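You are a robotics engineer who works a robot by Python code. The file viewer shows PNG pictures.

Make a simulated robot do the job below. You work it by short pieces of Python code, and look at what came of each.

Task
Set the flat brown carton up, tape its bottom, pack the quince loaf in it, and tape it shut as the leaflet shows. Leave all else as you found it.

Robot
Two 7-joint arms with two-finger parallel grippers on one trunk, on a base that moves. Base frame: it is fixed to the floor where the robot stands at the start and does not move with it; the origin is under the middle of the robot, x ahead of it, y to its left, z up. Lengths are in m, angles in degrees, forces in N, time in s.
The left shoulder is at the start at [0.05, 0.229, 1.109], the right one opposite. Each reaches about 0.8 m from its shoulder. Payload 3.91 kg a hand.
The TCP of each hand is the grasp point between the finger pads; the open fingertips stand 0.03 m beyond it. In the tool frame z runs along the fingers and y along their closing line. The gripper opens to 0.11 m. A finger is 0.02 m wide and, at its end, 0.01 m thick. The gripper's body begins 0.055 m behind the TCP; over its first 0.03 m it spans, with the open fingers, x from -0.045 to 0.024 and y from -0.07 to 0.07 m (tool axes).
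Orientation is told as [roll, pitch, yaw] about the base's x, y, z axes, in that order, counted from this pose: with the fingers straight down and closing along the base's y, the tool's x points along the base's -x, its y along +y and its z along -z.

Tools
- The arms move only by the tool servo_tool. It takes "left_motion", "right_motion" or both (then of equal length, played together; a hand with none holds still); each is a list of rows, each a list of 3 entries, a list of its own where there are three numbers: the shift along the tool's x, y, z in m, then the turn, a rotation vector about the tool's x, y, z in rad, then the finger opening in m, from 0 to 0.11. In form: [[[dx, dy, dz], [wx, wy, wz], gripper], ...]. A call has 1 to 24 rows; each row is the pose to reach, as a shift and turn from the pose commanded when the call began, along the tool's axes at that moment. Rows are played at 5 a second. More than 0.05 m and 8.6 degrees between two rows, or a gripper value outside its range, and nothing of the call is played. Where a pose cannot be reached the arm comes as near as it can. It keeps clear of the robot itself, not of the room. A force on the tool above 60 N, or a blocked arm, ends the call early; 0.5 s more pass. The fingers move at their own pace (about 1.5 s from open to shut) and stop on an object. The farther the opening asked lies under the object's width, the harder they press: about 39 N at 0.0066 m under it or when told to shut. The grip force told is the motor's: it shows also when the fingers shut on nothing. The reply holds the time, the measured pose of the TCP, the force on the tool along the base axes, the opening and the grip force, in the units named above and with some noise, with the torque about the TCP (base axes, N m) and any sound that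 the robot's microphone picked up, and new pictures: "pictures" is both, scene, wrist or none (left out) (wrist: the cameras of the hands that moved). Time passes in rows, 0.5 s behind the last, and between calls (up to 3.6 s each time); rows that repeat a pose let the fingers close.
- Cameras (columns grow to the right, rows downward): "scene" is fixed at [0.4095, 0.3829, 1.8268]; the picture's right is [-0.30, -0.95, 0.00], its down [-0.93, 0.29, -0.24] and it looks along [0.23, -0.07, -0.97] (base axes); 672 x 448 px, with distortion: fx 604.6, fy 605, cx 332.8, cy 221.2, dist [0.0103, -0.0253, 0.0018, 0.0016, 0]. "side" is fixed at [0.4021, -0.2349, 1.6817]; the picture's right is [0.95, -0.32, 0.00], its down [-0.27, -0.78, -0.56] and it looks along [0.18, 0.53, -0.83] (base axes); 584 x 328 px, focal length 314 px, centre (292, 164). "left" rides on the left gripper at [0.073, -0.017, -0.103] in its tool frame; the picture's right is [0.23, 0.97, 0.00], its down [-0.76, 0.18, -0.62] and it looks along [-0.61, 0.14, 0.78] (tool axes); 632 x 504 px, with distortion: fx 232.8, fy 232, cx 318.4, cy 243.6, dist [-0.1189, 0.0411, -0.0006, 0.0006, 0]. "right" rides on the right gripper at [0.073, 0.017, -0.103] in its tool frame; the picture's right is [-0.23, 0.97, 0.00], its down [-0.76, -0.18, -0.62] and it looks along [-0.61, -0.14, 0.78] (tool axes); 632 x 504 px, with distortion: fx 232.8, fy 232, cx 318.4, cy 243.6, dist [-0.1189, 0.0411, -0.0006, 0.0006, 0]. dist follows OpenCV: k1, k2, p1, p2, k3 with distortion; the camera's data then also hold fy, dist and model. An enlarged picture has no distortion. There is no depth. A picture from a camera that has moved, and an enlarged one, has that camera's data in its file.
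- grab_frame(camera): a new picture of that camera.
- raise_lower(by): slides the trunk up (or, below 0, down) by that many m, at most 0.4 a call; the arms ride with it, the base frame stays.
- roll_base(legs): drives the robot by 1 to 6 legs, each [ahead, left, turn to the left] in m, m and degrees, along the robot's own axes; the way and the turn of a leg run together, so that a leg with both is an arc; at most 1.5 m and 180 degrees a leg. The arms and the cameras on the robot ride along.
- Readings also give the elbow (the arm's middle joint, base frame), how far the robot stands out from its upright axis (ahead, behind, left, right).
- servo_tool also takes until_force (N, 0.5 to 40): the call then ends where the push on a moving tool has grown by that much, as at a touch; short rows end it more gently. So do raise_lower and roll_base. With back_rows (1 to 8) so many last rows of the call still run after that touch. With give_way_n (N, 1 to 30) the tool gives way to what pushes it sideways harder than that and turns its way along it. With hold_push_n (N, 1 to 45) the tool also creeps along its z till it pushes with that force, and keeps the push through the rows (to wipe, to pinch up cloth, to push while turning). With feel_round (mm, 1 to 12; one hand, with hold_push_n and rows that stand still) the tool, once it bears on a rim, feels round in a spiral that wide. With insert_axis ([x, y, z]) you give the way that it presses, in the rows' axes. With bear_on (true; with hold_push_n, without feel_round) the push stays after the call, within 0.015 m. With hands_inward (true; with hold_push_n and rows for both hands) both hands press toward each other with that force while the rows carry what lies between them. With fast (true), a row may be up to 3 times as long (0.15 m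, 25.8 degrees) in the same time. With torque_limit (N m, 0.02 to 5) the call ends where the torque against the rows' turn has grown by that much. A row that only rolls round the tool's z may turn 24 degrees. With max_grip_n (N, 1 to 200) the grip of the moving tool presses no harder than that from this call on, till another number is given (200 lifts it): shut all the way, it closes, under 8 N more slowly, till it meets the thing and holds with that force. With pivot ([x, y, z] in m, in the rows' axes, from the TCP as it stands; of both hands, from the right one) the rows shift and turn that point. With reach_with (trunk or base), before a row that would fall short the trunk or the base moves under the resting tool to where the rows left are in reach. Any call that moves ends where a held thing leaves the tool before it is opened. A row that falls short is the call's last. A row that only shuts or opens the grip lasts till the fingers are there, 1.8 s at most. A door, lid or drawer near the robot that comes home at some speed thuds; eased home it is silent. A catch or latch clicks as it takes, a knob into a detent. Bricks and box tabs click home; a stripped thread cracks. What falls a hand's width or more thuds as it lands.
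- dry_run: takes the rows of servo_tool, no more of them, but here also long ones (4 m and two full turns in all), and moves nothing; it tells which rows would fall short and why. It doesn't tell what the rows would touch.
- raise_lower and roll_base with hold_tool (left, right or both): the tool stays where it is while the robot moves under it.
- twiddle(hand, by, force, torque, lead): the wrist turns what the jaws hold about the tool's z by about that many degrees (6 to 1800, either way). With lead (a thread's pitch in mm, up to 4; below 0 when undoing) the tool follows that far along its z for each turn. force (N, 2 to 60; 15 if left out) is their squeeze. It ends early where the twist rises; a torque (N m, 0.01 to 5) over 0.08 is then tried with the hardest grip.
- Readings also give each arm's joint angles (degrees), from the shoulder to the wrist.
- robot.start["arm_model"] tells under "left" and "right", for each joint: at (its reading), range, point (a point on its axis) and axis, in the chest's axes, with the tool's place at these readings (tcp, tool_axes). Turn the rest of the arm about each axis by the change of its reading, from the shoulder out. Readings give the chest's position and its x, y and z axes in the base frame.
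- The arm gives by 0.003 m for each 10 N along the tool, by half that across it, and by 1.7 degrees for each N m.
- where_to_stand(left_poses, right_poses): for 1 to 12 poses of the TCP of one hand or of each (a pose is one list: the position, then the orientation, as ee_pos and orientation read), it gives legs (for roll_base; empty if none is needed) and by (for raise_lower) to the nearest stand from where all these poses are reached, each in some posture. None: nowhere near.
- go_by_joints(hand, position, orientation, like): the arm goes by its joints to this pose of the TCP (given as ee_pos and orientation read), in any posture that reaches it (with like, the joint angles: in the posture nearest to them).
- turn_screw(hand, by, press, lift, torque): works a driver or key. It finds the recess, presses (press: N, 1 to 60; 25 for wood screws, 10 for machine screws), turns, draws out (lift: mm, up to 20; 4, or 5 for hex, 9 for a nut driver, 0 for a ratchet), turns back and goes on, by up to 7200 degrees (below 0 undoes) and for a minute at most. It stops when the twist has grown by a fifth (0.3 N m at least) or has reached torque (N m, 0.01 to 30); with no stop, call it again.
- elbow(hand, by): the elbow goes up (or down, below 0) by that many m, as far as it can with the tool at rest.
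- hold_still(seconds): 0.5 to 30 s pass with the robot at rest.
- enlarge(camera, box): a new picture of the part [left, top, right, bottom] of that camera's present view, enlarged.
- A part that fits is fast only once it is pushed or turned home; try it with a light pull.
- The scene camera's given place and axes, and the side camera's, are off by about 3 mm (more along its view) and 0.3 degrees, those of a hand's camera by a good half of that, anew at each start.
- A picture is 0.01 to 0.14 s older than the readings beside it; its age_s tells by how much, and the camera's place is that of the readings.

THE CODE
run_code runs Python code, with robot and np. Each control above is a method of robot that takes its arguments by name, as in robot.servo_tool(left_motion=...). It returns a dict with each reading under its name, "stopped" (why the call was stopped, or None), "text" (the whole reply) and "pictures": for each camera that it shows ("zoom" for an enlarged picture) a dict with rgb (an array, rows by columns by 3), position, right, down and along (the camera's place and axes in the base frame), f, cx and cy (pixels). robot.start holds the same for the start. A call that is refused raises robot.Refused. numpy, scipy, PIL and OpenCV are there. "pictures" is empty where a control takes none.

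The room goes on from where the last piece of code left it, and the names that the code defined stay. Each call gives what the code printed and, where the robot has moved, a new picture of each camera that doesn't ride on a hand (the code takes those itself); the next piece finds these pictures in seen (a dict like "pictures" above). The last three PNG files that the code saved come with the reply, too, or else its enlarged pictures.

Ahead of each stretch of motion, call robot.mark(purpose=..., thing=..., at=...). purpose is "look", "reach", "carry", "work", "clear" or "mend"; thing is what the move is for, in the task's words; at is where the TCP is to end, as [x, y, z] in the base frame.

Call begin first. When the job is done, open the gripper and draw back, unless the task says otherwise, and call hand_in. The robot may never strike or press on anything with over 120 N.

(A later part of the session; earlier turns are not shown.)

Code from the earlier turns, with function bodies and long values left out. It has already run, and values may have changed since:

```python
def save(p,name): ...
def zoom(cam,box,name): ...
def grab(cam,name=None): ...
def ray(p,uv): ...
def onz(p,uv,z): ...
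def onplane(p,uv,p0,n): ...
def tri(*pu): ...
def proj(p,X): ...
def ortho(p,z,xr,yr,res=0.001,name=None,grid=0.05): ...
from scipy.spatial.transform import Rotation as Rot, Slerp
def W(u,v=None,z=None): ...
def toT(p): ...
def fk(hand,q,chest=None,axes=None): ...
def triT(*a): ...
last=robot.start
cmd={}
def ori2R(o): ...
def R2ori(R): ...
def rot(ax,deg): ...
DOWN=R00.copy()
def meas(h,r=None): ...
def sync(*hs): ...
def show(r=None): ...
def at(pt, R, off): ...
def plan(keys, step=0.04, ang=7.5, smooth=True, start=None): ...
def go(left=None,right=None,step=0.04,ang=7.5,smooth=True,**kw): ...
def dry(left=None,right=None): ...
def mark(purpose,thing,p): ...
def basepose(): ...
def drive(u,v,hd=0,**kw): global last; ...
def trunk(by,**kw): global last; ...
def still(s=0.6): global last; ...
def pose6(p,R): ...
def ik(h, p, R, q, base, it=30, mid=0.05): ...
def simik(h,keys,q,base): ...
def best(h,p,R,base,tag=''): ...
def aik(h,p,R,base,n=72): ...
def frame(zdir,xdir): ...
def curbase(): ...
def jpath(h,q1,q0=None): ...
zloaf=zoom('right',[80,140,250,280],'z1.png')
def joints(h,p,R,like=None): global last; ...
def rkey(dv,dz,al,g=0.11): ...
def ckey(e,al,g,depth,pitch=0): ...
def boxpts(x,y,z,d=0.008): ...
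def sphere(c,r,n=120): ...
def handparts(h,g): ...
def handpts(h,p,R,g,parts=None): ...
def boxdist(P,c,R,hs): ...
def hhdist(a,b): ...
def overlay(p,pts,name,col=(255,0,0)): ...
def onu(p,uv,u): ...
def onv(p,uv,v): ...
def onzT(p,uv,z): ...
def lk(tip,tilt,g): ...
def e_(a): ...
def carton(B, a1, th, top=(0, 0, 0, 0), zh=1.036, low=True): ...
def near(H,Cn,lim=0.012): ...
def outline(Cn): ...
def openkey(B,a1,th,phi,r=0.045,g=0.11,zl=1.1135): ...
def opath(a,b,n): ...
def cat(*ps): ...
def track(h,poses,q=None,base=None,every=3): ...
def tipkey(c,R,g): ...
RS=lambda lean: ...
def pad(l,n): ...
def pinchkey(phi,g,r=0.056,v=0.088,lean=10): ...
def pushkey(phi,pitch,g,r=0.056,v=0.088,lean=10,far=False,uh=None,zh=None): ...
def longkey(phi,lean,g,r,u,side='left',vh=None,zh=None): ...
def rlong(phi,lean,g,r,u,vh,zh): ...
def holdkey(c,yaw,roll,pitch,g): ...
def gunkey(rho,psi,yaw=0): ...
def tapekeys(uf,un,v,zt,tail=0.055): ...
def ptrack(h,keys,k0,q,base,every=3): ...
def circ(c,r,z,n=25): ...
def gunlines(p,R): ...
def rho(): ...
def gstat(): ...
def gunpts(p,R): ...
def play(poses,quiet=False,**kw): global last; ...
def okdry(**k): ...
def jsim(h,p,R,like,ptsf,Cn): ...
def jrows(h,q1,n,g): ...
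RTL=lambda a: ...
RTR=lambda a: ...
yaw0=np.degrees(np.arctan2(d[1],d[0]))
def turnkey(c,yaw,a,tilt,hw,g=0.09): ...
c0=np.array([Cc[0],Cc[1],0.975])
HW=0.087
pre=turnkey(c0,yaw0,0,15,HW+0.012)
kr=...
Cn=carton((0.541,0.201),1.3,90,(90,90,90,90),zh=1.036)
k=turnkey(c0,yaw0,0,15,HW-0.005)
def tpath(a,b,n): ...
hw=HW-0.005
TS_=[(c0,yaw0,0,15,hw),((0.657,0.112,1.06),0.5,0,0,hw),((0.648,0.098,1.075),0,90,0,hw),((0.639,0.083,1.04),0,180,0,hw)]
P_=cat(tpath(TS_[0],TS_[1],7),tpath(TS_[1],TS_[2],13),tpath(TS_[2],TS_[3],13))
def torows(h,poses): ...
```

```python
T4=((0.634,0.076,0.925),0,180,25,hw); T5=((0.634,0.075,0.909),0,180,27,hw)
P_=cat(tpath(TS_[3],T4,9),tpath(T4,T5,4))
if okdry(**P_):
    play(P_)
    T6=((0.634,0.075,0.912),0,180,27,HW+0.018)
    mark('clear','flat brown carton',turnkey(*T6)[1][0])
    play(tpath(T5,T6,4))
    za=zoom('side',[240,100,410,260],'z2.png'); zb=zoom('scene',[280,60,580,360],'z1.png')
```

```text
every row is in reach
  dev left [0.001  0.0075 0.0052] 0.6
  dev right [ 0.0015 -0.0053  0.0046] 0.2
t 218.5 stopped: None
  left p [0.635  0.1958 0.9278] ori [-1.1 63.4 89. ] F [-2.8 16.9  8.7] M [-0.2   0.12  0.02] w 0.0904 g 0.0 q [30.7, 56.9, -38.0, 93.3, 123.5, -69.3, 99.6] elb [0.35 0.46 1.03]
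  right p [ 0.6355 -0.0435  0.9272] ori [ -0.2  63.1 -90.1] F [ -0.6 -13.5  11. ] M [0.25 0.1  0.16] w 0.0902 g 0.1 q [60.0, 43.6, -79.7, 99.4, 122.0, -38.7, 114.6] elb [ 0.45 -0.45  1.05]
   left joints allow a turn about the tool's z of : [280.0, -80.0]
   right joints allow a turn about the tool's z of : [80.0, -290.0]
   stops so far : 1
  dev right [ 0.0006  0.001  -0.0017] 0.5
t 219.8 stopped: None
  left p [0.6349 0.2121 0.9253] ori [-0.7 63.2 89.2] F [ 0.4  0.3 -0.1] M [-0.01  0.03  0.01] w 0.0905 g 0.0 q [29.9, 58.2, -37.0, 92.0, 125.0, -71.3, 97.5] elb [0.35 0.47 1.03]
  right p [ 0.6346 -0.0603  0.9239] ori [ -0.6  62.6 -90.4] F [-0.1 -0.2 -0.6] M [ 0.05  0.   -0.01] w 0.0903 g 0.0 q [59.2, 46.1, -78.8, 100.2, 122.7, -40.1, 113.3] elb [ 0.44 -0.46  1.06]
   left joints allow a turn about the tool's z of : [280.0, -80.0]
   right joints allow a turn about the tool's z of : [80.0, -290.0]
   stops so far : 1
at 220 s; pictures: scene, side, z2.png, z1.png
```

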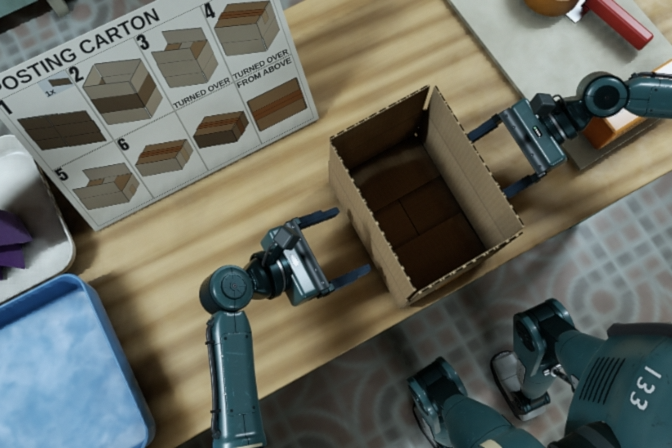

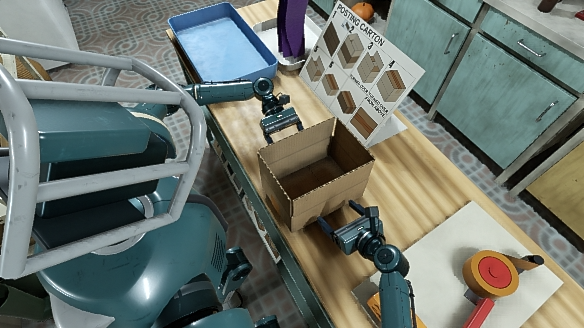

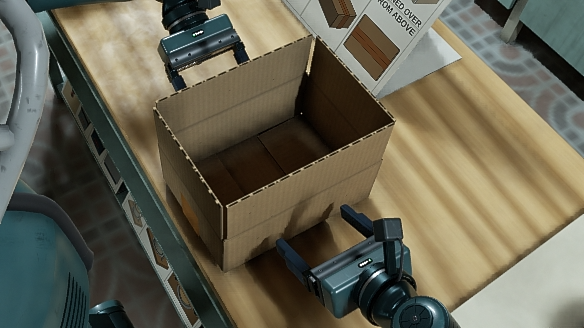

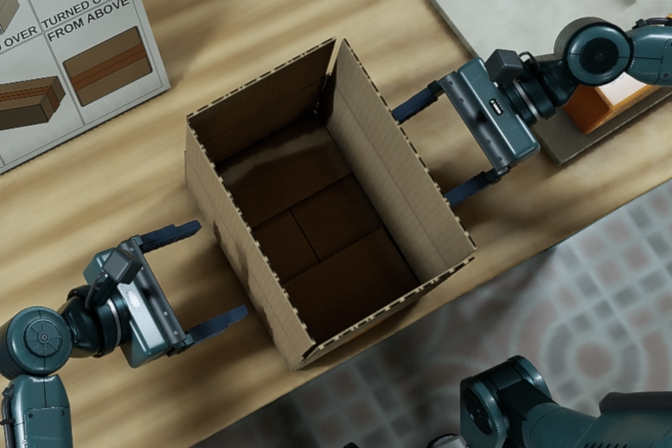

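```python
print('NL',triT((zb,(316,345)),(za,(155,103))),'FL',triT((zb,(187,120)),(za,(311,34))),'FR',triT((zb,(343,40)),(za,(396,123))),'NR',triT((zb,(477,249)),(za,(226,207))))
lf=[onzT(zloaf,uv,0.933) for uv in((368,177),(433,262),(155,349),(77,279))]; print(lf)
lc=np.mean(lf,0); d=(lf[0]+lf[1]-lf[2]-lf[3])/2; ly=np.degrees(np.arctan2(d[1],d[0])); print(lc,ly,np.linalg.norm(d))
sync()
RLo=rot('z',ly-180)@DOWN
kr=[((0.63,-0.10,0.99),rot('u',-25)@cmd['right'][1],0.09),((0.62,-0.24,1.03),rot('u',15)@RLo,0.09),((lc[0],lc[1],1.01),RLo,0.09)]
if okdry(right=kr):
    mark('reach','quince loaf',(lc[0],lc[1],0.92))
    go(right=kr,step=0.035)
    R_=grab('right','r.png')
```

```text
NL (array([0.5105, 0.1584, 1.0365]), [0.0007, 0.0007]) FL (array([0.7469, 0.1602, 1.037 ]), [0.0013, 0.0013]) FR (array([ 0.7537, -0.0116,  1.0345]), [0.0028, 0.0028]) NR (array([ 0.5171, -0.0121,  1.0372]), [0.0004, 0.0004])
[array([ 0.5853, -0.2597,  0.933 ]), array([ 0.6371, -0.2559,  0.933 ]), array([ 0.6512, -0.4506,  0.933 ]), array([ 0.6003, -0.4543,  0.933 ])]
[ 0.6185 -0.3551  0.933 ] 94.28392904954576 0.19520134516678603
every row is in reach
  dev right [-0.0031 -0.0031  0.0006] 0.6
t 222.8 stopped: None
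  left p [0.635  0.2119 0.9252] ori [-0.7 63.2 89.1] F [-0.6 -0.6  0.3] M [-0.03  0.03 -0.05] w 0.0905 g 0.0 q [29.9, 58.2, -37.0, 92.0, 124.9, -71.3, 97.5] elb [0.35 0.47 1.03]
  right p [ 0.6154 -0.3582  1.0106] ori [  0.    0.4 -86.1] F [-0.4  0.1 -0.7] M [ 0.02 -0.02  0.03] w 0.0903 g 0.0 q [97.1, 70.0, -93.1, 108.9, 93.7, -92.3, 124.9] elb [ 0.37 -0.53  1.19]
   right joints allow a turn about the tool's z of : [40.0, -290.0]
   stops so far : 1
at 223 s; pictures: scene, side, r.png
```

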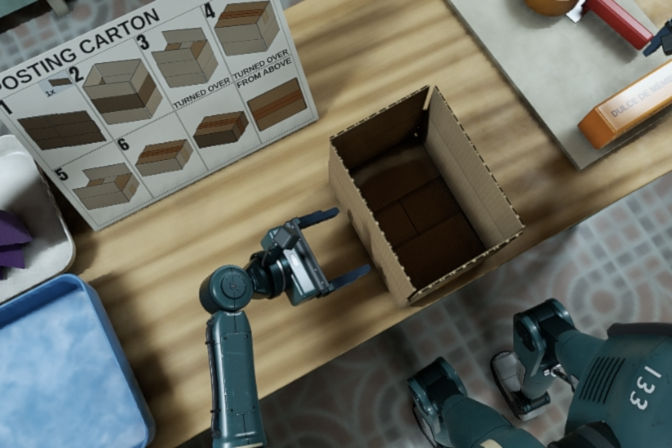

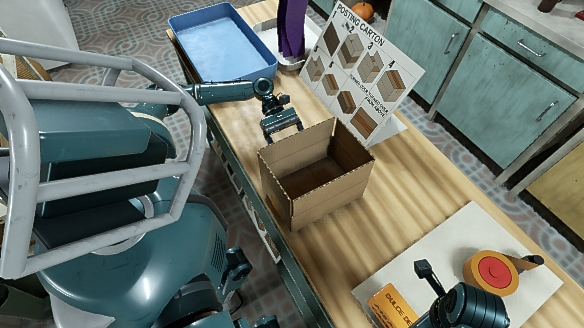

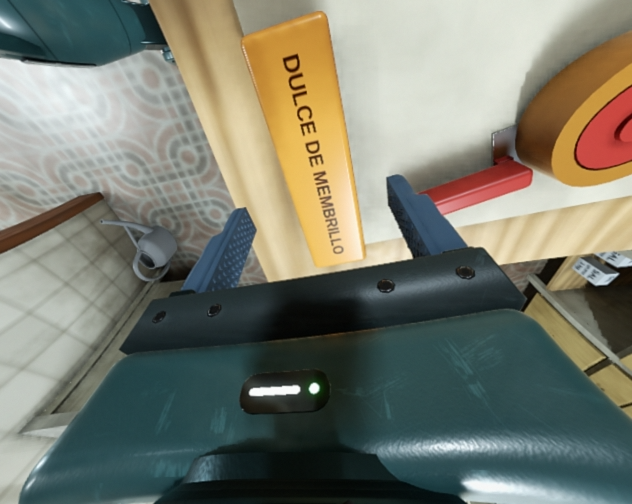

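```python
l2=[triT((zloaf,a),(R_,b)) for a,b in zip(((368,177),(433,262),(155,349),(77,279)),((242,39),(327,11),(366,259),(315,267)))]; print(l2)
lf=[onzT(R_,uv,0.932) for uv in((242,39),(327,11),(366,259),(315,267))]
lc=np.mean(lf,0); d=(lf[0]+lf[1]-lf[2]-lf[3])/2; ly=np.degrees(np.arctan2(d[1],d[0])); print(lf,lc,ly,np.linalg.norm(d))
sync(); RLo=rot('z',ly-180)@DOWN; pl_=np.array([lc[0],lc[1],0.919])
mark('reach','quince loaf',pl_)
go(right=[(pl_,RLo,0.08)],step=0.02,quiet=True)
go(right=[(pl_,RLo,0.0),(pl_,RLo,0.0)],max_grip_n=28)
mark('carry','quince loaf',(0.632,0.074,0.915))
go(right=[(pl_+[0,0,0.04],RLo,0.0)],step=0.012)
R_=grab('right','r.png')
```

```text
[(array([ 0.5841, -0.259 ,  0.9345]), [0.0008, 0.0008]), (array([ 0.6365, -0.2554,  0.9338]), [0.0003, 0.0003]), (array([ 0.6512, -0.4531,  0.9321]), [0.001, 0.001]), (array([ 0.5977, -0.4476,  0.94  ]), [0.0016, 0.0016])]
[array([ 0.5828, -0.2591,  0.932 ]), array([ 0.6363, -0.2552,  0.932 ]), array([ 0.6506, -0.4542,  0.932 ]), array([ 0.5954, -0.4572,  0.932 ])] [ 0.6163 -0.3564  0.932 ] 93.8715029679263 0.1989819862152876
  dev right [-0.0001  0.003  -0.0008] 0.4
  dev right [ 0.0005  0.0033 -0.0008] 0.4
t 225.9 stopped: None
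  left p [0.6352 0.2118 0.9252] ori [-0.7 63.2 89.1] F [-1.4 -0.5 -0.6] M [-0.02  0.    0.  ] w 0.0905 g 0.0 q [30.0, 58.2, -37.0, 92.0, 124.9, -71.3, 97.5] elb [0.35 0.47 1.03]
  right p [ 0.6168 -0.3531  0.9182] ori [  0.1  -0.4 -86.1] F [ 2.  -0.8  0.3] M [0.03 0.04 0.02] w 0.0558 g 23.6 q [88.8, 68.3, -100.2, 108.1, 85.6, -79.6, 126.4] elb [ 0.38 -0.53  1.17]
   left_mean force : [-0.27, -0.13, 0.06]
   right_mean force : [1.19, -0.31, 0.02]
   right joints allow a turn about the tool's z of : [40.0, -290.0]
   stops so far : 1
  dev right [ 0.0019  0.0017 -0.0016] 0.2
t 227.1 stopped: None
  left p [0.6334 0.2123 0.9258] ori [-0.6 63.2 89.2] F [0.6 0.2 0.7] M [ 0.03 -0.03  0.01] w 0.0905 g 0.2 q [30.0, 58.2, -37.0, 92.0, 124.9, -71.3, 97.6] elb [0.35 0.47 1.03]
  right p [ 0.6182 -0.3547  0.9574] ori [ -0.   -0.2 -86. ] F [-0.4  1.1 -9.2] M [ 0.02 -0.   -0.01] w 0.0558 g 23.5 q [92.1, 69.1, -97.0, 108.9, 88.8, -85.2, 125.9] elb [ 0.37 -0.53  1.17]
   right joints allow a turn about the tool's z of : [40.0, -290.0]
   stops so far : 1
at 227 s; pictures: scene, side, r.png
```

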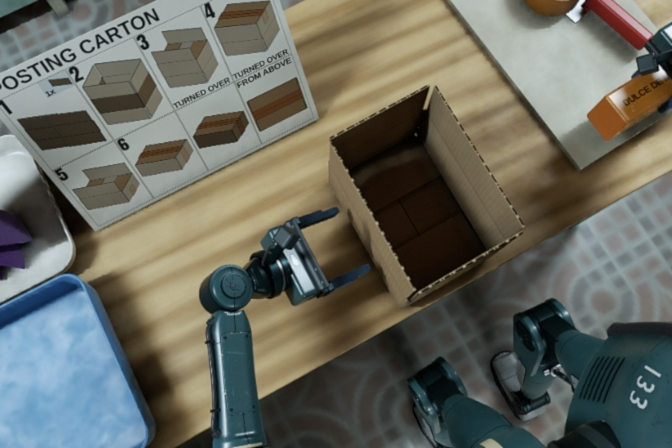

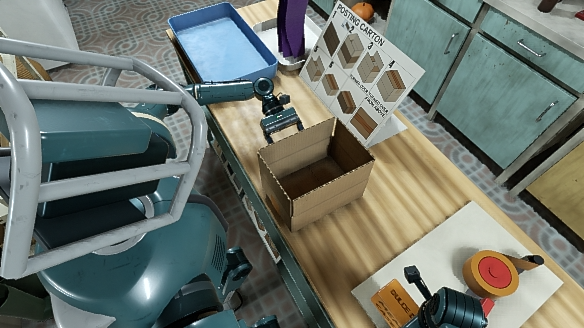

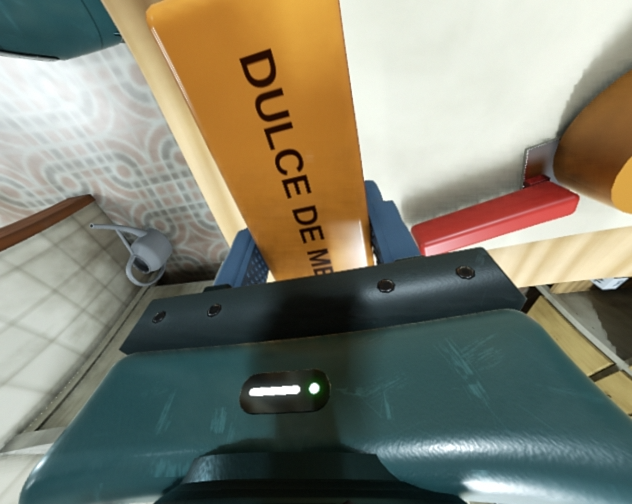

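```python
RI=rot('z',0.3)@DOWN
kr=[((0.62,-0.30,1.04),rot('z',-65)@DOWN,0),((0.625,-0.15,1.118),rot('z',-22)@DOWN,0),((0.631,0.03,1.122),RI,0),((0.631,0.074,1.112),RI,0)]
if okdry(right=kr+[((0.631,0.074,0.91),RI,0)]):
    go(right=kr,step=0.03,ang=6)
    R_=grab('right','r.png'); za=zoom('side',[230,60,410,260],'z2.png'); zb=zoom('scene',[280,20,580,320],'z1.png')
```

```text
every row is in reach
  dev right [-0.0007  0.0037 -0.0043] 0.2
t 232.2 stopped: None
  left p [0.6334 0.2128 0.9255] ori [-0.6 63.2 89.2] F [ 0.6 -0.2  0. ] M [-0.01 -0.02 -0.02] w 0.0905 g 0.1 q [30.0, 58.3, -37.0, 92.0, 125.0, -71.3, 97.6] elb [0.35 0.47 1.03]
  right p [0.6303 0.0777 1.1077] ori [0.  0.  0.5] F [ -0.5   0.3 -10. ] M [-0.02  0.01  0.01] w 0.0558 g 23.0 q [105.3, -3.7, -85.7, 71.5, 103.6, -97.8, 76.1] elb [ 0.54 -0.21  1.25]
   right joints allow a turn about the tool's z of : [100.0, -250.0]
   stops so far : 1
at 232 s; pictures: scene, side, r.png, z2.png, z1.png
```

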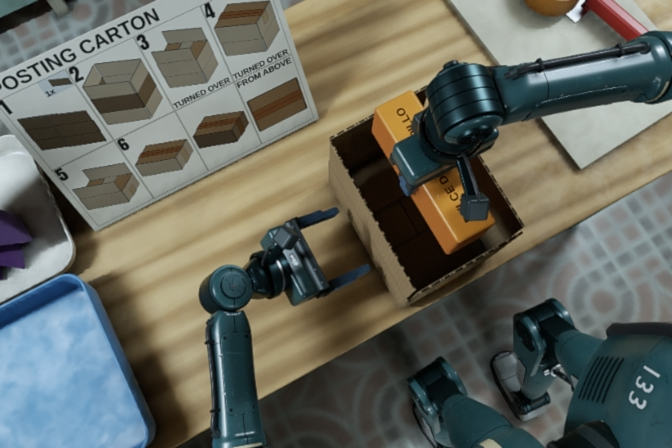

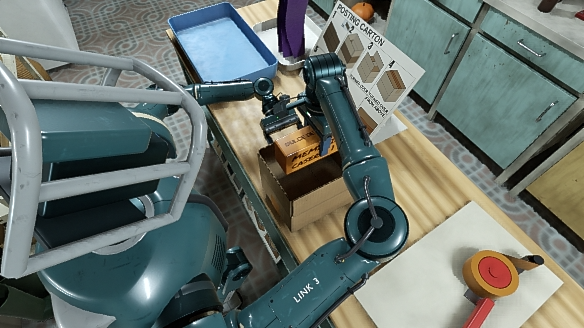

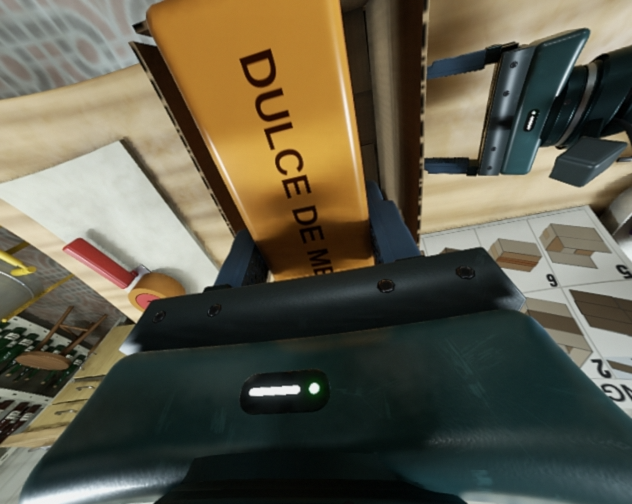

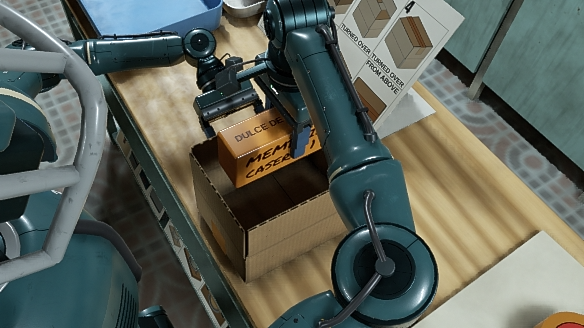

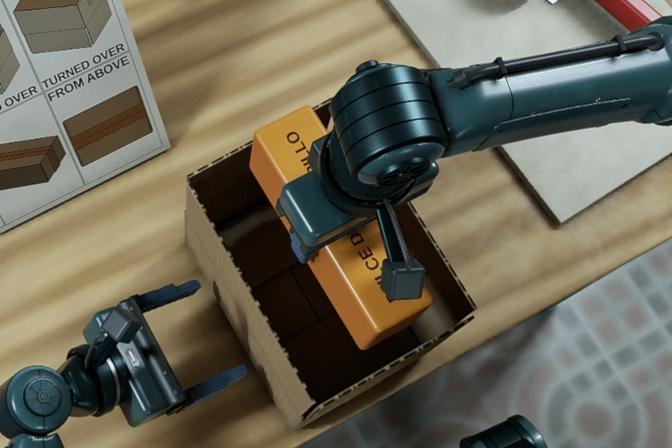

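```python
a=onzT(zb,(378,335),1.121); b=onzT(zb,(254,131),1.121); print(a,b,onzT(zb,(400,361),1.032),onzT(zb,(230,151),1.032))
du=0.6322-(a[0]+b[0])/2; print(du)
p,R=cmd['right']; tgt=np.array([p[0]+np.clip(du,-0.006,0.006),0.071,0.928])
go(right=[((tgt[0],tgt[1],1.09),RI,0),(tgt,RI,0)],step=0.016)
if abs(toT(last['right_ft_force'])[2]+9.5)<3:
    go(right=[(tgt+[0,0,-0.022],RI,0)],step=0.003,until_force=7)
R_=grab('right','r.png'); zb=zoom('scene',[280,20,580,320],'z1.png')
```

```text
[0.5307 0.1026 1.121 ] [0.7309 0.1047 1.121 ] [0.5086 0.0723 1.032 ] [0.7564 0.1096 1.032 ]
0.0013839725649028578
  dev right [ 0.0021  0.0004 -0.0042] 0.2
t 235.4 stopped: None
  left p [0.6334 0.2128 0.9255] ori [-0.6 63.2 89.2] F [ 0.5 -0.1  0.6] M [-0.01  0.   -0.02] w 0.0905 g 0.2 q [30.0, 58.3, -37.0, 92.0, 125.0, -71.3, 97.6] elb [0.35 0.47 1.03]
  right p [0.6345 0.0714 0.9238] ori [ 0.  -0.1  0.5] F [ -0.4  -0.7 -10.2] M [-0.04  0.03  0.05] w 0.0558 g 23.2 q [87.9, -2.0, -98.1, 76.4, 89.8, -81.7, 78.0] elb [ 0.55 -0.22  1.16]
   right joints allow a turn about the tool's z of : [90.0, -250.0]
   stops so far : 1
t 237.1 stopped: stopped in row 6 (right hand): the force on the tool changed by as much as was asked; the commanded pose now lies on the row's line, as far along as the tool got
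  left p [0.6336 0.212  0.9253] ori [-0.6 63.2 89.2] F [ 0.2 -0.  -0.4] M [-0.02  0.   -0.01] w 0.0905 g 0.0 q [29.8, 58.1, -37.0, 91.8, 124.9, -71.3, 97.3] elb [0.34 0.47 1.03]
  right p [0.6334 0.0743 0.9124] ori [-0.1 -0.3  0.6] F [-0.8 -0.8 -7.5] M [-0.01 -0.03  0.02] w 0.0558 g 22.7 q [87.3, -2.5, -99.4, 76.1, 89.2, -80.2, 78.4] elb [ 0.55 -0.21  1.15]
   right joints allow a turn about the tool's z of : [90.0, -250.0]
   stops so far : 1
   stopped in row 6 (right hand) : the force on the tool changed by as much as was asked; the commanded pose now lies on the row's line, as far along as the tool got
at 237 s; pictures: scene, side, r.png, z1.png
```

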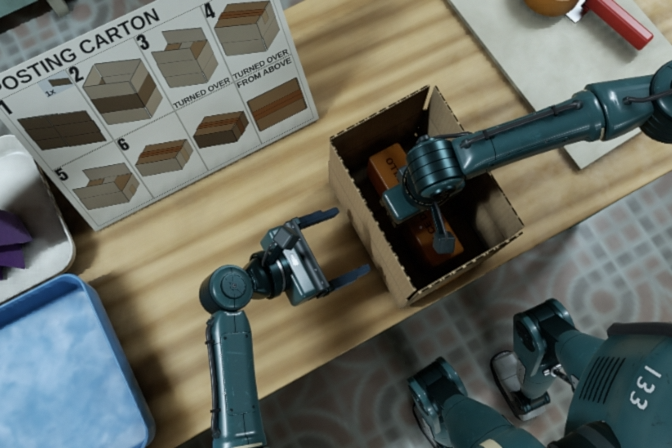

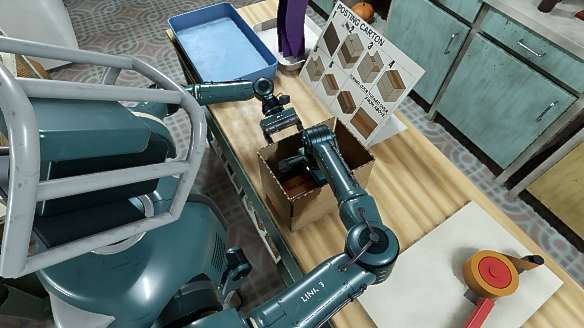

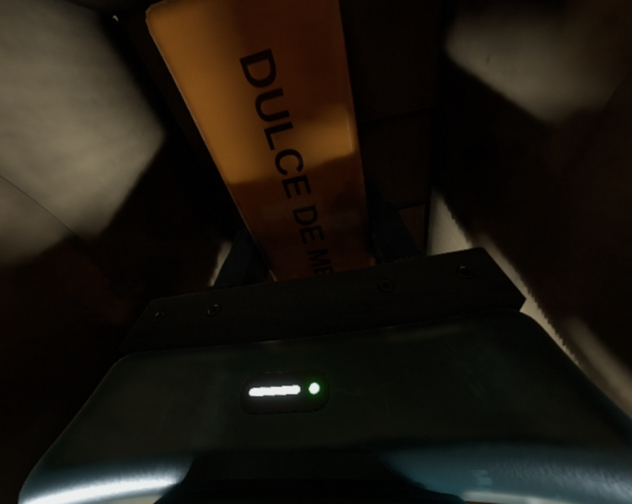

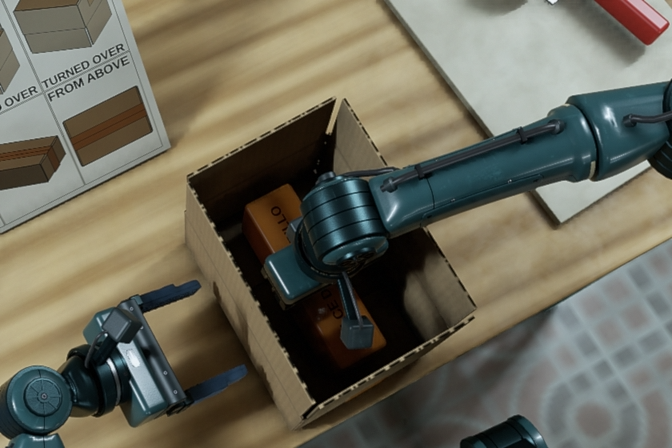

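```python
sync(); p,R=cmd['right']
mark('clear','quince loaf',p+[0,0,0.165])
go(right=[(p+[0,0,-0.002],R,0.075),(p+[0,0,-0.002],R,0.075)],quiet=True,max_grip_n=200)
UB,VB,ZH,ZL=0.5125,0.159,0.948,0.952; VT=-0.0115; VP=0.043
kn=[pushkey(*s) for s in [(-10,0,0.11,0.07,VP,15),(5,0,0.11,0.07,VP,15),(20,0,0.11,0.07,VP,15),(40,0,0.11,0.069,VP,14),(60,0,0.11,0.068,VP+.001,12),(80,0,0.11,0.068,VP+.002,11),(100,0,0.11,0.062,VP+.003,10)]]
kr=[(p+[0,0,0.10],R,0.075),(p+[0,-0.003,0.165],R,0.08),((0.60,0.045,1.09),rot('u',8)@rot('z',50)@DOWN,0.10),(kn[0][0]+[0,0,0.035],kn[0][1],0.11)]
pl,Rl=cmd['left']
kl=[(pl+[0,0.015,0.06],rot('u',18)@Rl,0.06),((0.634,0.235,1.05),rot('u',-25)@rot('z',60)@DOWN,0.04),((0.633,0.21,1.085),rot('u',-10)@rot('z',25)@DOWN,0.03),((0.632,0.1595,1.078),DOWN,0.03)]
P_=plan({'left':kl,'right':kr},step=0.025)
Cn=carton((0.511,VB),0.3,90,zh=ZL,low=False)
print([(near(handpts('left',*a),Cn,0.008),near(handpts('right',*b),Cn,0.008),round(float(hhdist(handpts('left',*a),handpts('right',*b))),3)) for a,b in zip(P_['left'],P_['right'])])
okdry(left=kl+[((0.632,0.1595,1.029),DOWN,0.03)]*len(kn),right=kr+kn)
```

```text
dev right [-0.0007 -0.002  -0.0001] 0.3
[({}, {}, 0.064), ({}, {}, 0.066), ({}, {}, 0.07), ({}, {}, 0.075), ({}, {}, 0.079), ({}, {}, 0.079), ({}, {}, 0.072), ({}, {}, 0.065), ({}, {}, 0.059), ({}, {}, 0.053), ({}, {}, 0.056), ({}, {}, 0.058), ({}, {}, 0.058), ({}, {}, 0.058), ({}, {}, 0.06), ({}, {}, 0.064), ({}, {}, 0.068), ({}, {}, 0.066), ({}, {}, 0.064), ({}, {}, 0.059), ({}, {}, 0.052), ({}, {}, 0.044), ({}, {}, 0.041)]
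every row is in reach
at 238 s; pictures: scene, side
```

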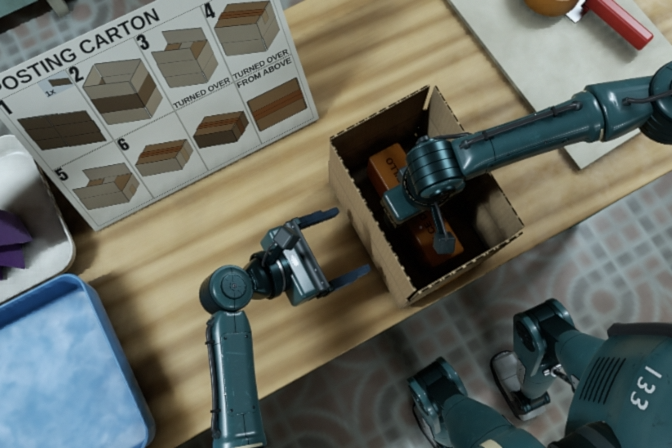

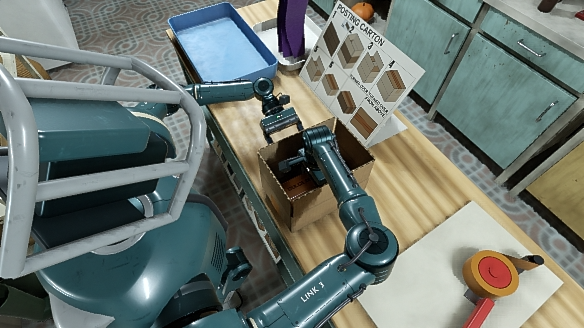

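```python
mark('reach','flat brown carton',kn[0][0])
play(P_,quiet=True); sync()
zb=zoom('scene',[280,20,580,320],'z0.png')
kp=((0.632,0.1595,1.029),DOWN,0.022)
go(left=[kp],right=[kn[0]],step=0.015,quiet=True)
go(left=[(kp[0],DOWN,0),(kp[0],DOWN,0)])
L=grab('left','l.png'); R_=grab('right','r.png')
```

```text
dev right [ 0.0016 -0.0012  0.0004] 0.3
  dev right [-0.0002  0.002   0.0002] 0.3
t 245.6 stopped: None
  left p [0.6316 0.1606 1.0292] ori [-0.1 -0.1  0.3] F [-0.6  2.5 -0.6] M [ 0.16  0.04 -0.04] w 0.0027 g 39.3 q [88.5, 44.6, -79.2, 107.9, 92.0, -99.5, 63.7] elb [0.48 0.41 1.17]
  right p [0.5536 0.0375 1.0461] ori [  0.1 -15.1  90.2] F [-0.2 -0.1  0.6] M [-0.03  0.02 -0.03] w 0.1097 g 0.0 q [90.4, 15.3, -79.5, 108.1, 93.0, -84.9, 2.9] elb [ 0.55 -0.31  1.18]
   left_mean force : [-0.08, 1.87, 0.0]
   right_mean force : [0.01, -0.01, -0.21]
   left joints allow a turn about the tool's z of : [230.0, -110.0]
   stops so far : 1
at 246 s; pictures: scene, side, z0.png, l.png, r.png
```

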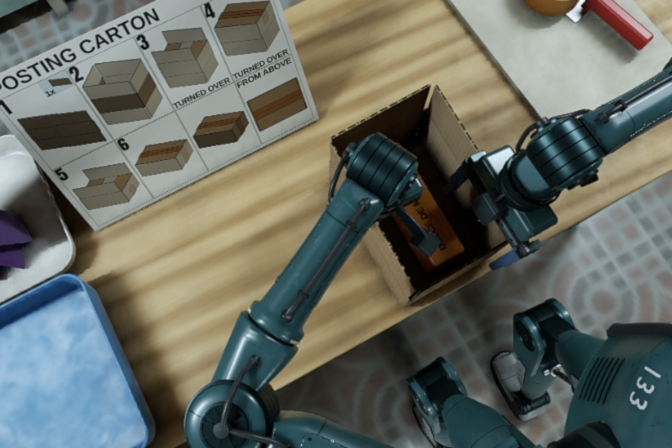

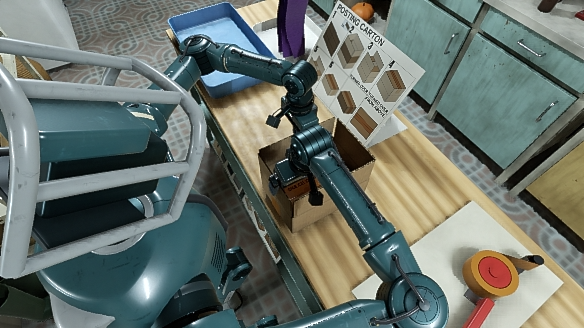

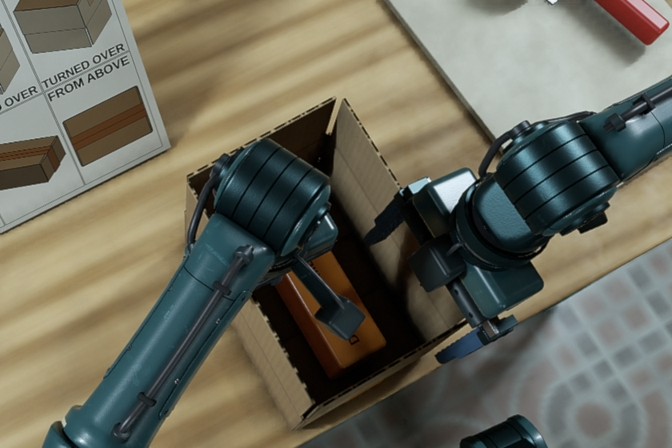

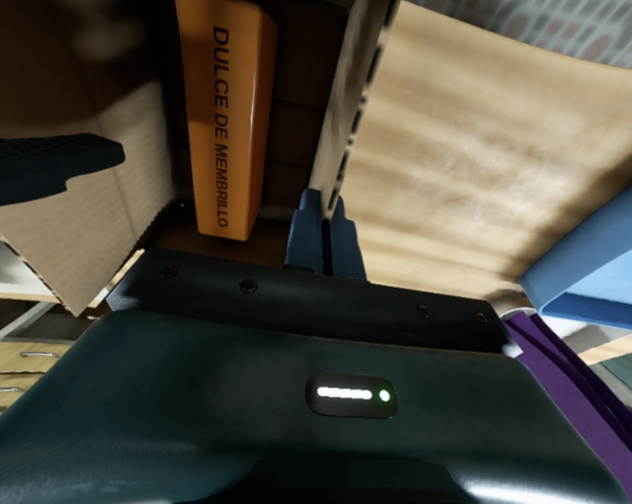

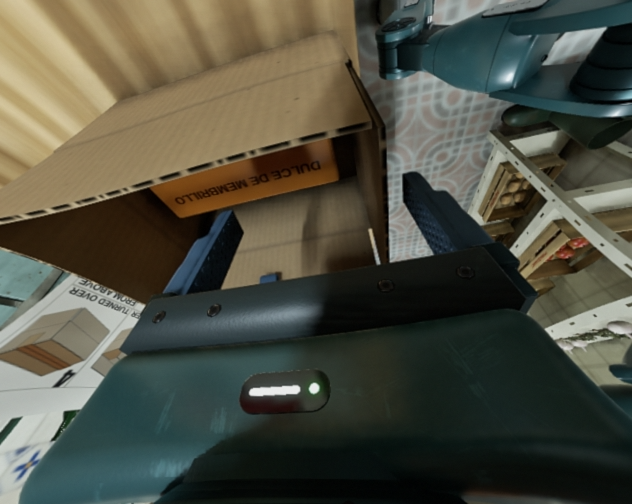

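```python
mark('work','flat brown carton',kn[-1][0])
go(right=kn[1:],step=0.007,until_force=18)
if not last['stopped']:
    UF=0.7535
    kf=[pushkey(*s,far=True,uh=UF) for s in [(-10,5,0.11,0.072,VP,15),(5,3,0.11,0.072,VP,15),(20,0,0.11,0.073,VP,15),(40,-6,0.11,0.074,VP,14),(62,-12,0.11,0.074,VP+.001,12),(76,-8,0.11,0.071,VP+.002,11)]]+[tipkey((0.631,VP+.002,ZH-0.001),RS(11),0.11)]
    kb=[tipkey((0.632,VP+0.002,1.0),RS(12),0.11),tipkey((0.665,VP,1.05),RS(15),0.11),(kf[0][0]+[0,0,0.033],kf[0][1],0.11),kf[0]]
    HL=handpts('left',*meas('left'),0); print([round(float(hhdist(HL,handpts('right',*k))),3) for k in kb+kf])
    if okdry(right=kb+kf):
        mark('reach','flat brown carton',kf[0][0])
        go(right=kb,step=0.022)
L=grab('left','l.png'); R_=grab('right','r.png')
```

```text
dev right [-0.0021 -0.0023  0.0028] 0.7
t 251.4 stopped: None
  left p [0.6308 0.1603 1.0296] ori [-0.1 -0.2  0.4] F [-0.9  1.7  0.3] M [ 0.13 -0.04  0.02] w 0.0027 g 39.6 q [88.6, 44.6, -79.1, 107.9, 92.0, -99.5, 63.8] elb [0.48 0.41 1.17]
  right p [0.6324 0.0386 0.9703] ori [  0.7 -10.2  89.9] F [-0.1 -3.3  7.3] M [-0.11  0.5   0.14] w 0.1098 g 0.1 q [84.9, 10.5, -86.2, 88.7, 87.8, -82.9, -12.2] elb [ 0.56 -0.28  1.14]
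   right joints allow a turn about the tool's z of : [180.0, -160.0]
   stops so far : 1
[0.02, 0.034, 0.041, 0.038, 0.038, 0.029, 0.027, 0.025, 0.021, 0.018, 0.023]
every row is in reach
t 254.0 stopped: None
  left p [0.6308 0.1604 1.0296] ori [-0.1 -0.2  0.4] F [-0.5  0.7 -0.9] M [0.15 0.02 0.05] w 0.0027 g 38.5 q [89.1, 44.7, -79.8, 107.9, 92.3, -99.1, 63.8] elb [0.48 0.42 1.17]
  right p [0.7098 0.0364 1.042 ] ori [ -4.9 -15.2  91.4] F [0.4 0.5 0.1] M [ 0.04  0.03 -0.01] w 0.1097 g 0.0 q [91.1, 9.1, -81.2, 74.8, 90.9, -83.1, -25.2] elb [ 0.55 -0.28  1.18]
   right joints allow a turn about the tool's z of : [190.0, -140.0]
   stops so far : 1
at 254 s; pictures: scene, side, l.png, r.png
```

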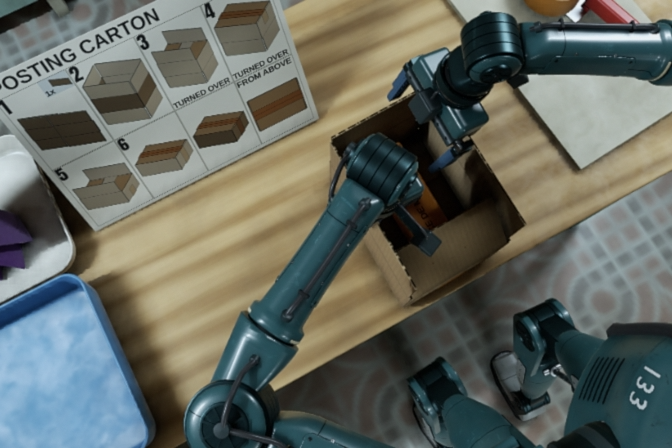

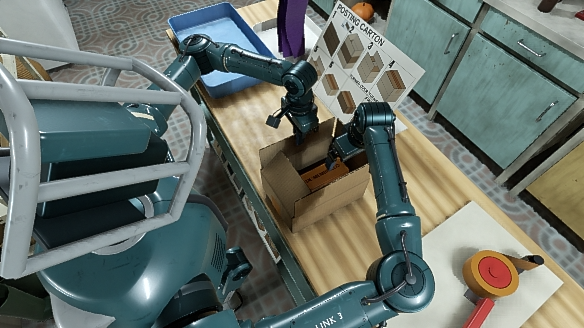

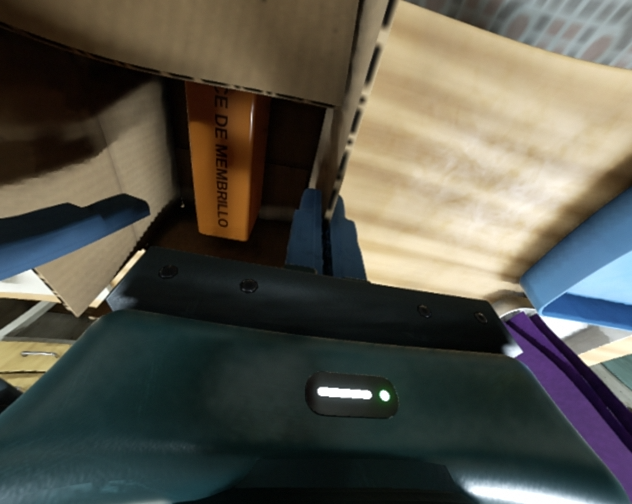

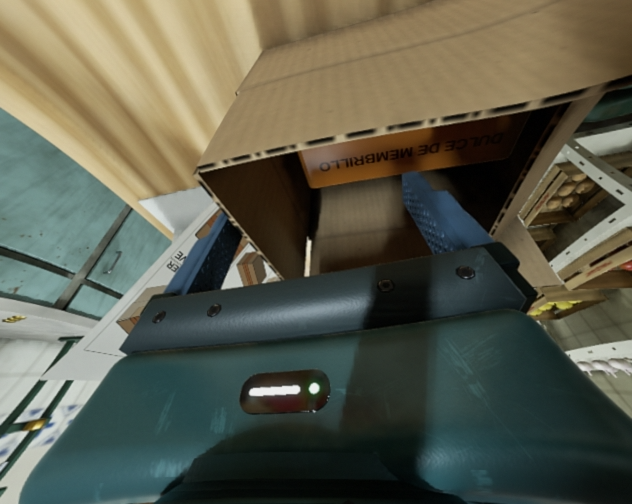

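```python
t=onv(L,(334,105),0.153); print(t,np.degrees(np.arctan2(t[0]-UB,t[2]-ZH)),np.hypot(t[0]-UB,t[2]-ZH))
for p,R,g in plan({'right':kf[1:]},step=0.007)['right']:
    print((p+R@[0,0.055,0.03])[[0,2]],(p+R@[0,0.065,0.03])[[0,2]],'far',(p+R@[0,-0.055,0.03])[[0,2]])
```

```text
[0.572  0.153  0.9949] 51.79716902704856 0.07576976944347953
[0.6515 1.0112] [0.6415 1.0104] far [0.7612 1.0195]
[0.6451 1.013 ] [0.6352 1.0123] far [0.7549 1.02  ]
[0.6389 1.0141] [0.6289 1.0136] far [0.7487 1.0199]
[0.6326 1.0151] [0.6226 1.0148] far [0.7425 1.019 ]
[0.6264 1.0161] [0.6164 1.016 ] far [0.7363 1.0181]
[0.6199 1.0171] [0.6099 1.0171] far [0.7299 1.0171]
[0.6122 1.0181] [0.6022 1.0184] far [0.7222 1.0142]
[0.6043 1.0178] [0.5943 1.0185] far [0.714  1.0101]
[0.5977 1.0171] [0.5877 1.0182] far [0.7071 1.0057]
[0.5927 1.0155] [0.5827 1.0168] far [0.7017 1.0011]
[0.5882 1.013 ] [0.5783 1.0146] far [0.6968 0.9958]
[0.5844 1.01  ] [0.5745 1.0118] far [0.6925 0.99  ]
[0.5813 1.0069] [0.5715 1.009 ] far [0.6889 0.9841]
[0.5795 1.0012] [0.5697 1.0031] far [0.6875 0.9802]
[0.5781 0.9951] [0.5682 0.9968] far [0.6864 0.976 ]
[0.5769 0.9887] [0.5671 0.9902] far [0.6856 0.9715]
[0.576  0.9819] [0.5661 0.9833] far [0.685  0.9666]
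[0.5757 0.9738] [0.5658 0.9748] far [0.6851 0.9623]
[0.5756 0.9652] [0.5656 0.9659] far [0.6853 0.9576]
[0.5757 0.9563] [0.5657 0.9566] far [0.6856 0.9525]
[0.576 0.947] [0.566 0.947] far [0.686 0.947]
at 254 s; pictures: none, as the robot has not moved
```

```python
kf=[pushkey(*s,far=True,uh=UF) for s in [(5,3,0.11,0.074,VP,15),(20,0,0.11,0.075,VP,15),(40,-7,0.11,0.076,VP,14),(60,-17,0.11,0.077,VP+.001,12),(74,-21,0.11,0.079,VP+.002,11)]]
print([round(float(hhdist(HL,handpts('right',*k))),3) for k in kf],[near(handpts('right',*k),{'f':Cn['TLf']}) for k in kf])
if okdry(right=kf):
    mark('work','flat brown carton',kf[-1][0])
    go(right=kf,step=0.007,until_force=18)
    zl=zoom('left',[0,0,380,300],'z1.png'); R_=grab('right','r.png'); za=zoom('side',[250,100,390,240],'z2.png')
```

```text
[0.029, 0.028, 0.025, 0.021, 0.018] [{}, {}, {}, {}, {}]
every row is in reach
  dev right [-0.0009 -0.001   0.0034] 0.3
t 258.0 stopped: None
  left p [0.6307 0.1599 1.0296] ori [-0.3  0.   0.3] F [-0.9  0.8  0.5] M [ 0.03 -0.03 -0.13] w 0.0027 g 38.7 q [88.9, 44.8, -79.8, 108.0, 92.2, -98.9, 63.6] elb [0.48 0.42 1.17]
  right p [0.6363 0.0383 1.0218] ori [ 21.1 -10.4  85.9] F [ 2.4 -0.7  2.1] M [-0.1  -0.23 -0.04] w 0.1098 g 0.1 q [86.3, 5.6, -79.7, 70.7, 106.7, -96.2, -20.7] elb [ 0.56 -0.26  1.16]
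   right joints allow a turn about the tool's z of : [200.0, -150.0]
   stops so far : 1
at 258 s; pictures: scene, side, z1.png, r.png, z2.png
```

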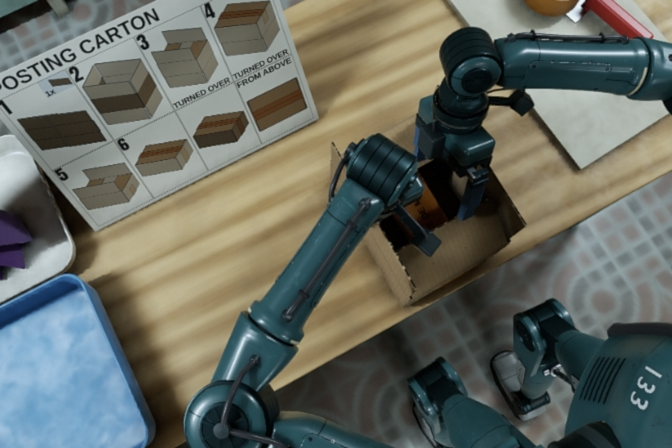

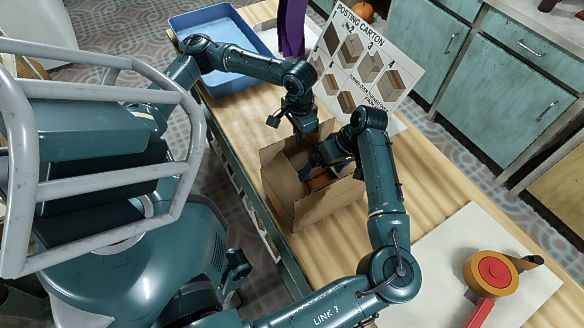

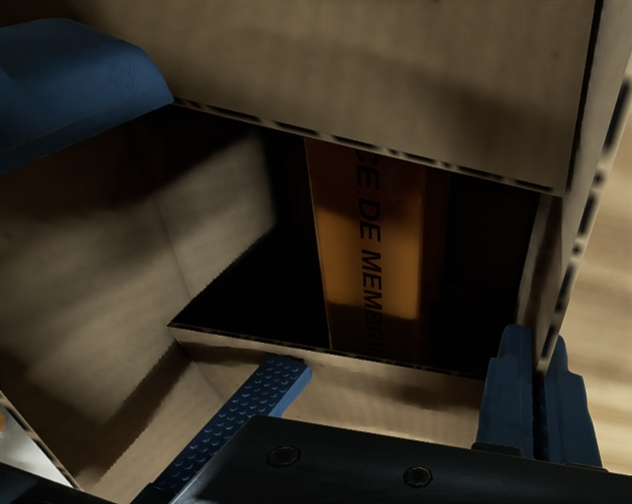

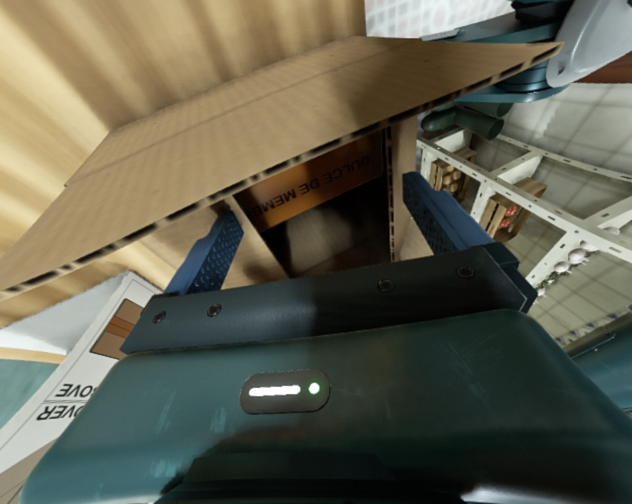

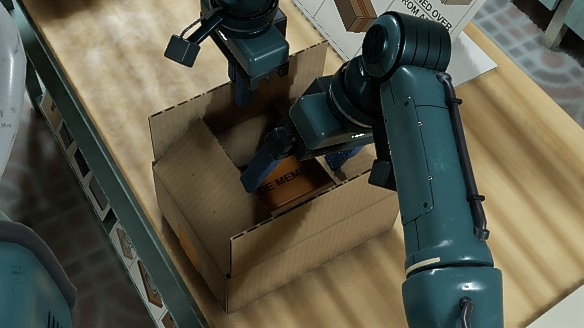

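```python
def nk(u,z,pitch):
    R=rot('v',pitch)@RS(11); return (at((u,VP+.002,z),R,(0,0.055,0.03)),R,0.11)
ks=[nk(0.5715,0.992,13),nk(0.573,0.968,6),nk(0.576,0.946,0)]
mark('work','flat brown carton',ks[-1][0])
go(right=ks,step=0.005,ang=3,until_force=18)
zl=zoom('left',[0,0,380,300],'z1.png'); za=zoom('side',[250,100,390,240],'z2.png')
```

```text
dev right [-0.0051  0.0003  0.0037] 0.5
t 260.6 stopped: None
  left p [0.6307 0.16   1.0296] ori [-0.3 -0.1  0.2] F [-0.5  0.1 -0.6] M [ 0.02  0.03 -0.06] w 0.0027 g 39.0 q [88.9, 44.7, -79.8, 107.9, 92.2, -98.8, 63.5] elb [0.48 0.42 1.17]
  right p [0.6259 0.0396 0.9791] ori [  0.4 -11.1  90.2] F [-0.7 -0.7  7.1] M [-0.06  0.01 -0.04] w 0.1098 g 0.0 q [85.1, 11.4, -85.4, 91.1, 87.6, -82.7, -11.0] elb [ 0.55 -0.29  1.15]
   right joints allow a turn about the tool's z of : [180.0, -160.0]
   stops so far : 1
at 261 s; pictures: scene, side, z1.png, z2.png
```

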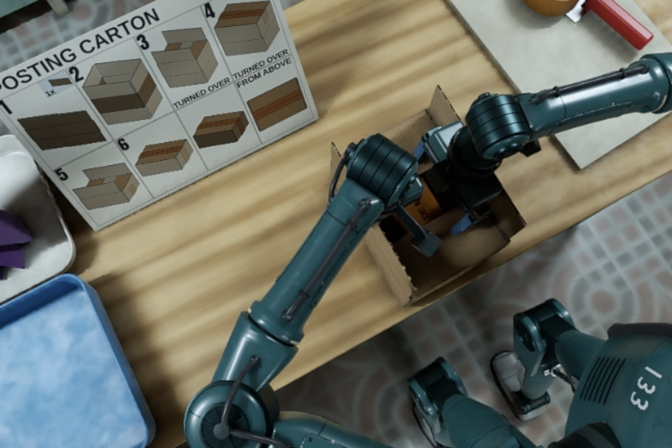

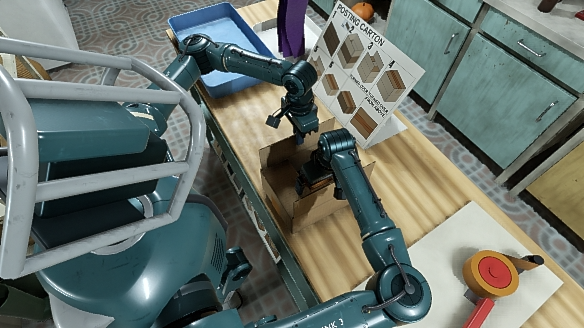

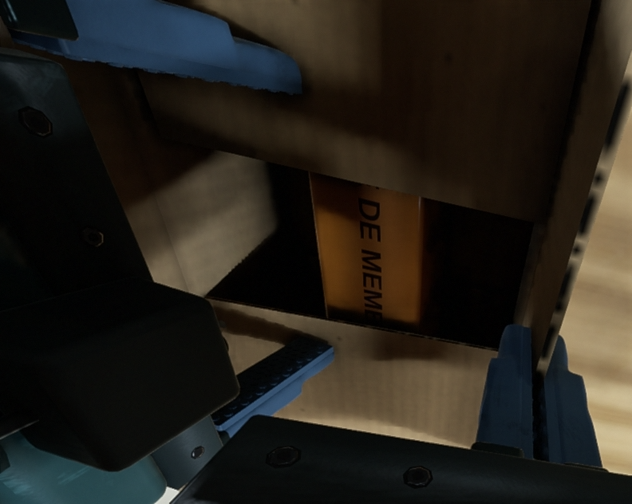

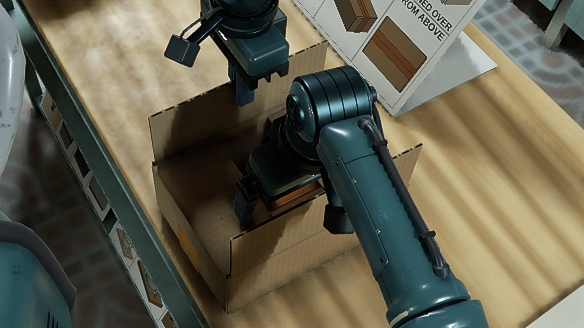

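```python
VB=0.1595; sync('left')
seq=[(-2,0,0.012,0.048,0.631),(-2,0,0.022,0.048,0.631),(-3,3,0.03,0.06,0.622),(-3,10,0.036,0.068,0.613),(3,17,0.036,0.068,0.613),(10,24,0.036,0.067,0.613),(20,31,0.036,0.066,0.613),(30,37,0.036,0.065,0.613),(45,42,0.032,0.063,0.613),(60,45,0.028,0.061,0.613),(75,45,0.026,0.058,0.613),(93,45,0.018,0.056,0.613)]
ks=[longkey(*s) for s in seq]; HR=handpts('right',*meas('right'),0.11)
print([round(float(hhdist(HR,handpts('left',*k))),3) for k in ks])
kf=[rlong(a,l,0.06,r,0.634,VT,ZL) for a,l,r in((-14,25,0.068),(0,27,0.068),(15,30,0.067),(30,30,0.066),(45,30,0.065),(60,30,0.064),(75,30,0.063),(91,30,0.061))]
kw_=[tipkey((0.632,0.035,0.995),RS(13),0.10),tipkey((0.633,0.017,1.054),RS(18),0.075),tipkey((0.634,-0.036,1.051),RS(24),0.06),kf[0]]
if okdry(left=ks):
    mark('work','flat brown carton',ks[-1][0])
    go(left=ks[:4],step=0.02,quiet=True)
    go(left=ks[4:],step=0.008,until_force=18)
    L=grab('left','l0.png')
    if not last['stopped'] and okdry(right=kw_+kf):
        mark('reach','flat brown carton',kf[0][0])
        go(right=kw_,step=0.022,quiet=True); sync('right')
        mark('work','flat brown carton',kf[-1][0])
        go(right=kf[1:],step=0.008,until_force=18)
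L=grab('left','l.png'); zb=zoom('scene',[300,70,560,320],'z1.png')
```

```text
[0.02, 0.015, 0.019, 0.033, 0.036, 0.033, 0.027, 0.022, 0.02, 0.023, 0.031, 0.03]
every row is in reach
  dev left [ 0.0027 -0.0031  0.0057] 1.0
t 266.6 stopped: None
  left p [0.6157 0.1092 0.9884] ori [-45.9  -0.4   0.1] F [ 0.8 -1.9 11. ] M [-0.14 -0.03  0.01] w 0.0193 g 0.0 q [65.0, 58.6, -69.0, 112.1, 109.4, -59.6, 43.1] elb [0.41 0.47 1.1 ]
  right p [0.6259 0.0395 0.9786] ori [  0.2 -11.4  90.2] F [1.1 0.1 6. ] M [ 0.    0.01 -0.02] w 0.1099 g 0.1 q [85.9, 11.4, -86.3, 90.9, 88.4, -81.9, -11.1] elb [ 0.55 -0.29  1.15]
   left joints allow a turn about the tool's z of : [220.0, -130.0]
   stops so far : 1
every row is in reach
  dev right [-0.0008 -0.0012  0.0034] 0.3
t 274.6 stopped: None
  left p [0.6158 0.1093 0.9885] ori [-45.8  -0.4   0.1] F [-0.1 -1.6 10.5] M [-0.12 -0.01 -0.02] w 0.0194 g 0.0 q [64.9, 58.6, -69.0, 112.0, 109.4, -59.5, 42.9] elb [0.41 0.47 1.11]
  right p [0.6347 0.026  0.985 ] ori [  0.  -30.1  90.5] F [-0.9 -3.9  7.7] M [-0.09 -0.   -0.05] w 0.0599 g 0.1 q [76.9, 22.8, -78.2, 98.5, 87.9, -69.4, -17.8] elb [ 0.53 -0.35  1.11]
   right joints allow a turn about the tool's z of : [190.0, -150.0]
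   stops so far : 1
at 275 s; pictures: scene, side, l0.png, l.png, z1.png
```

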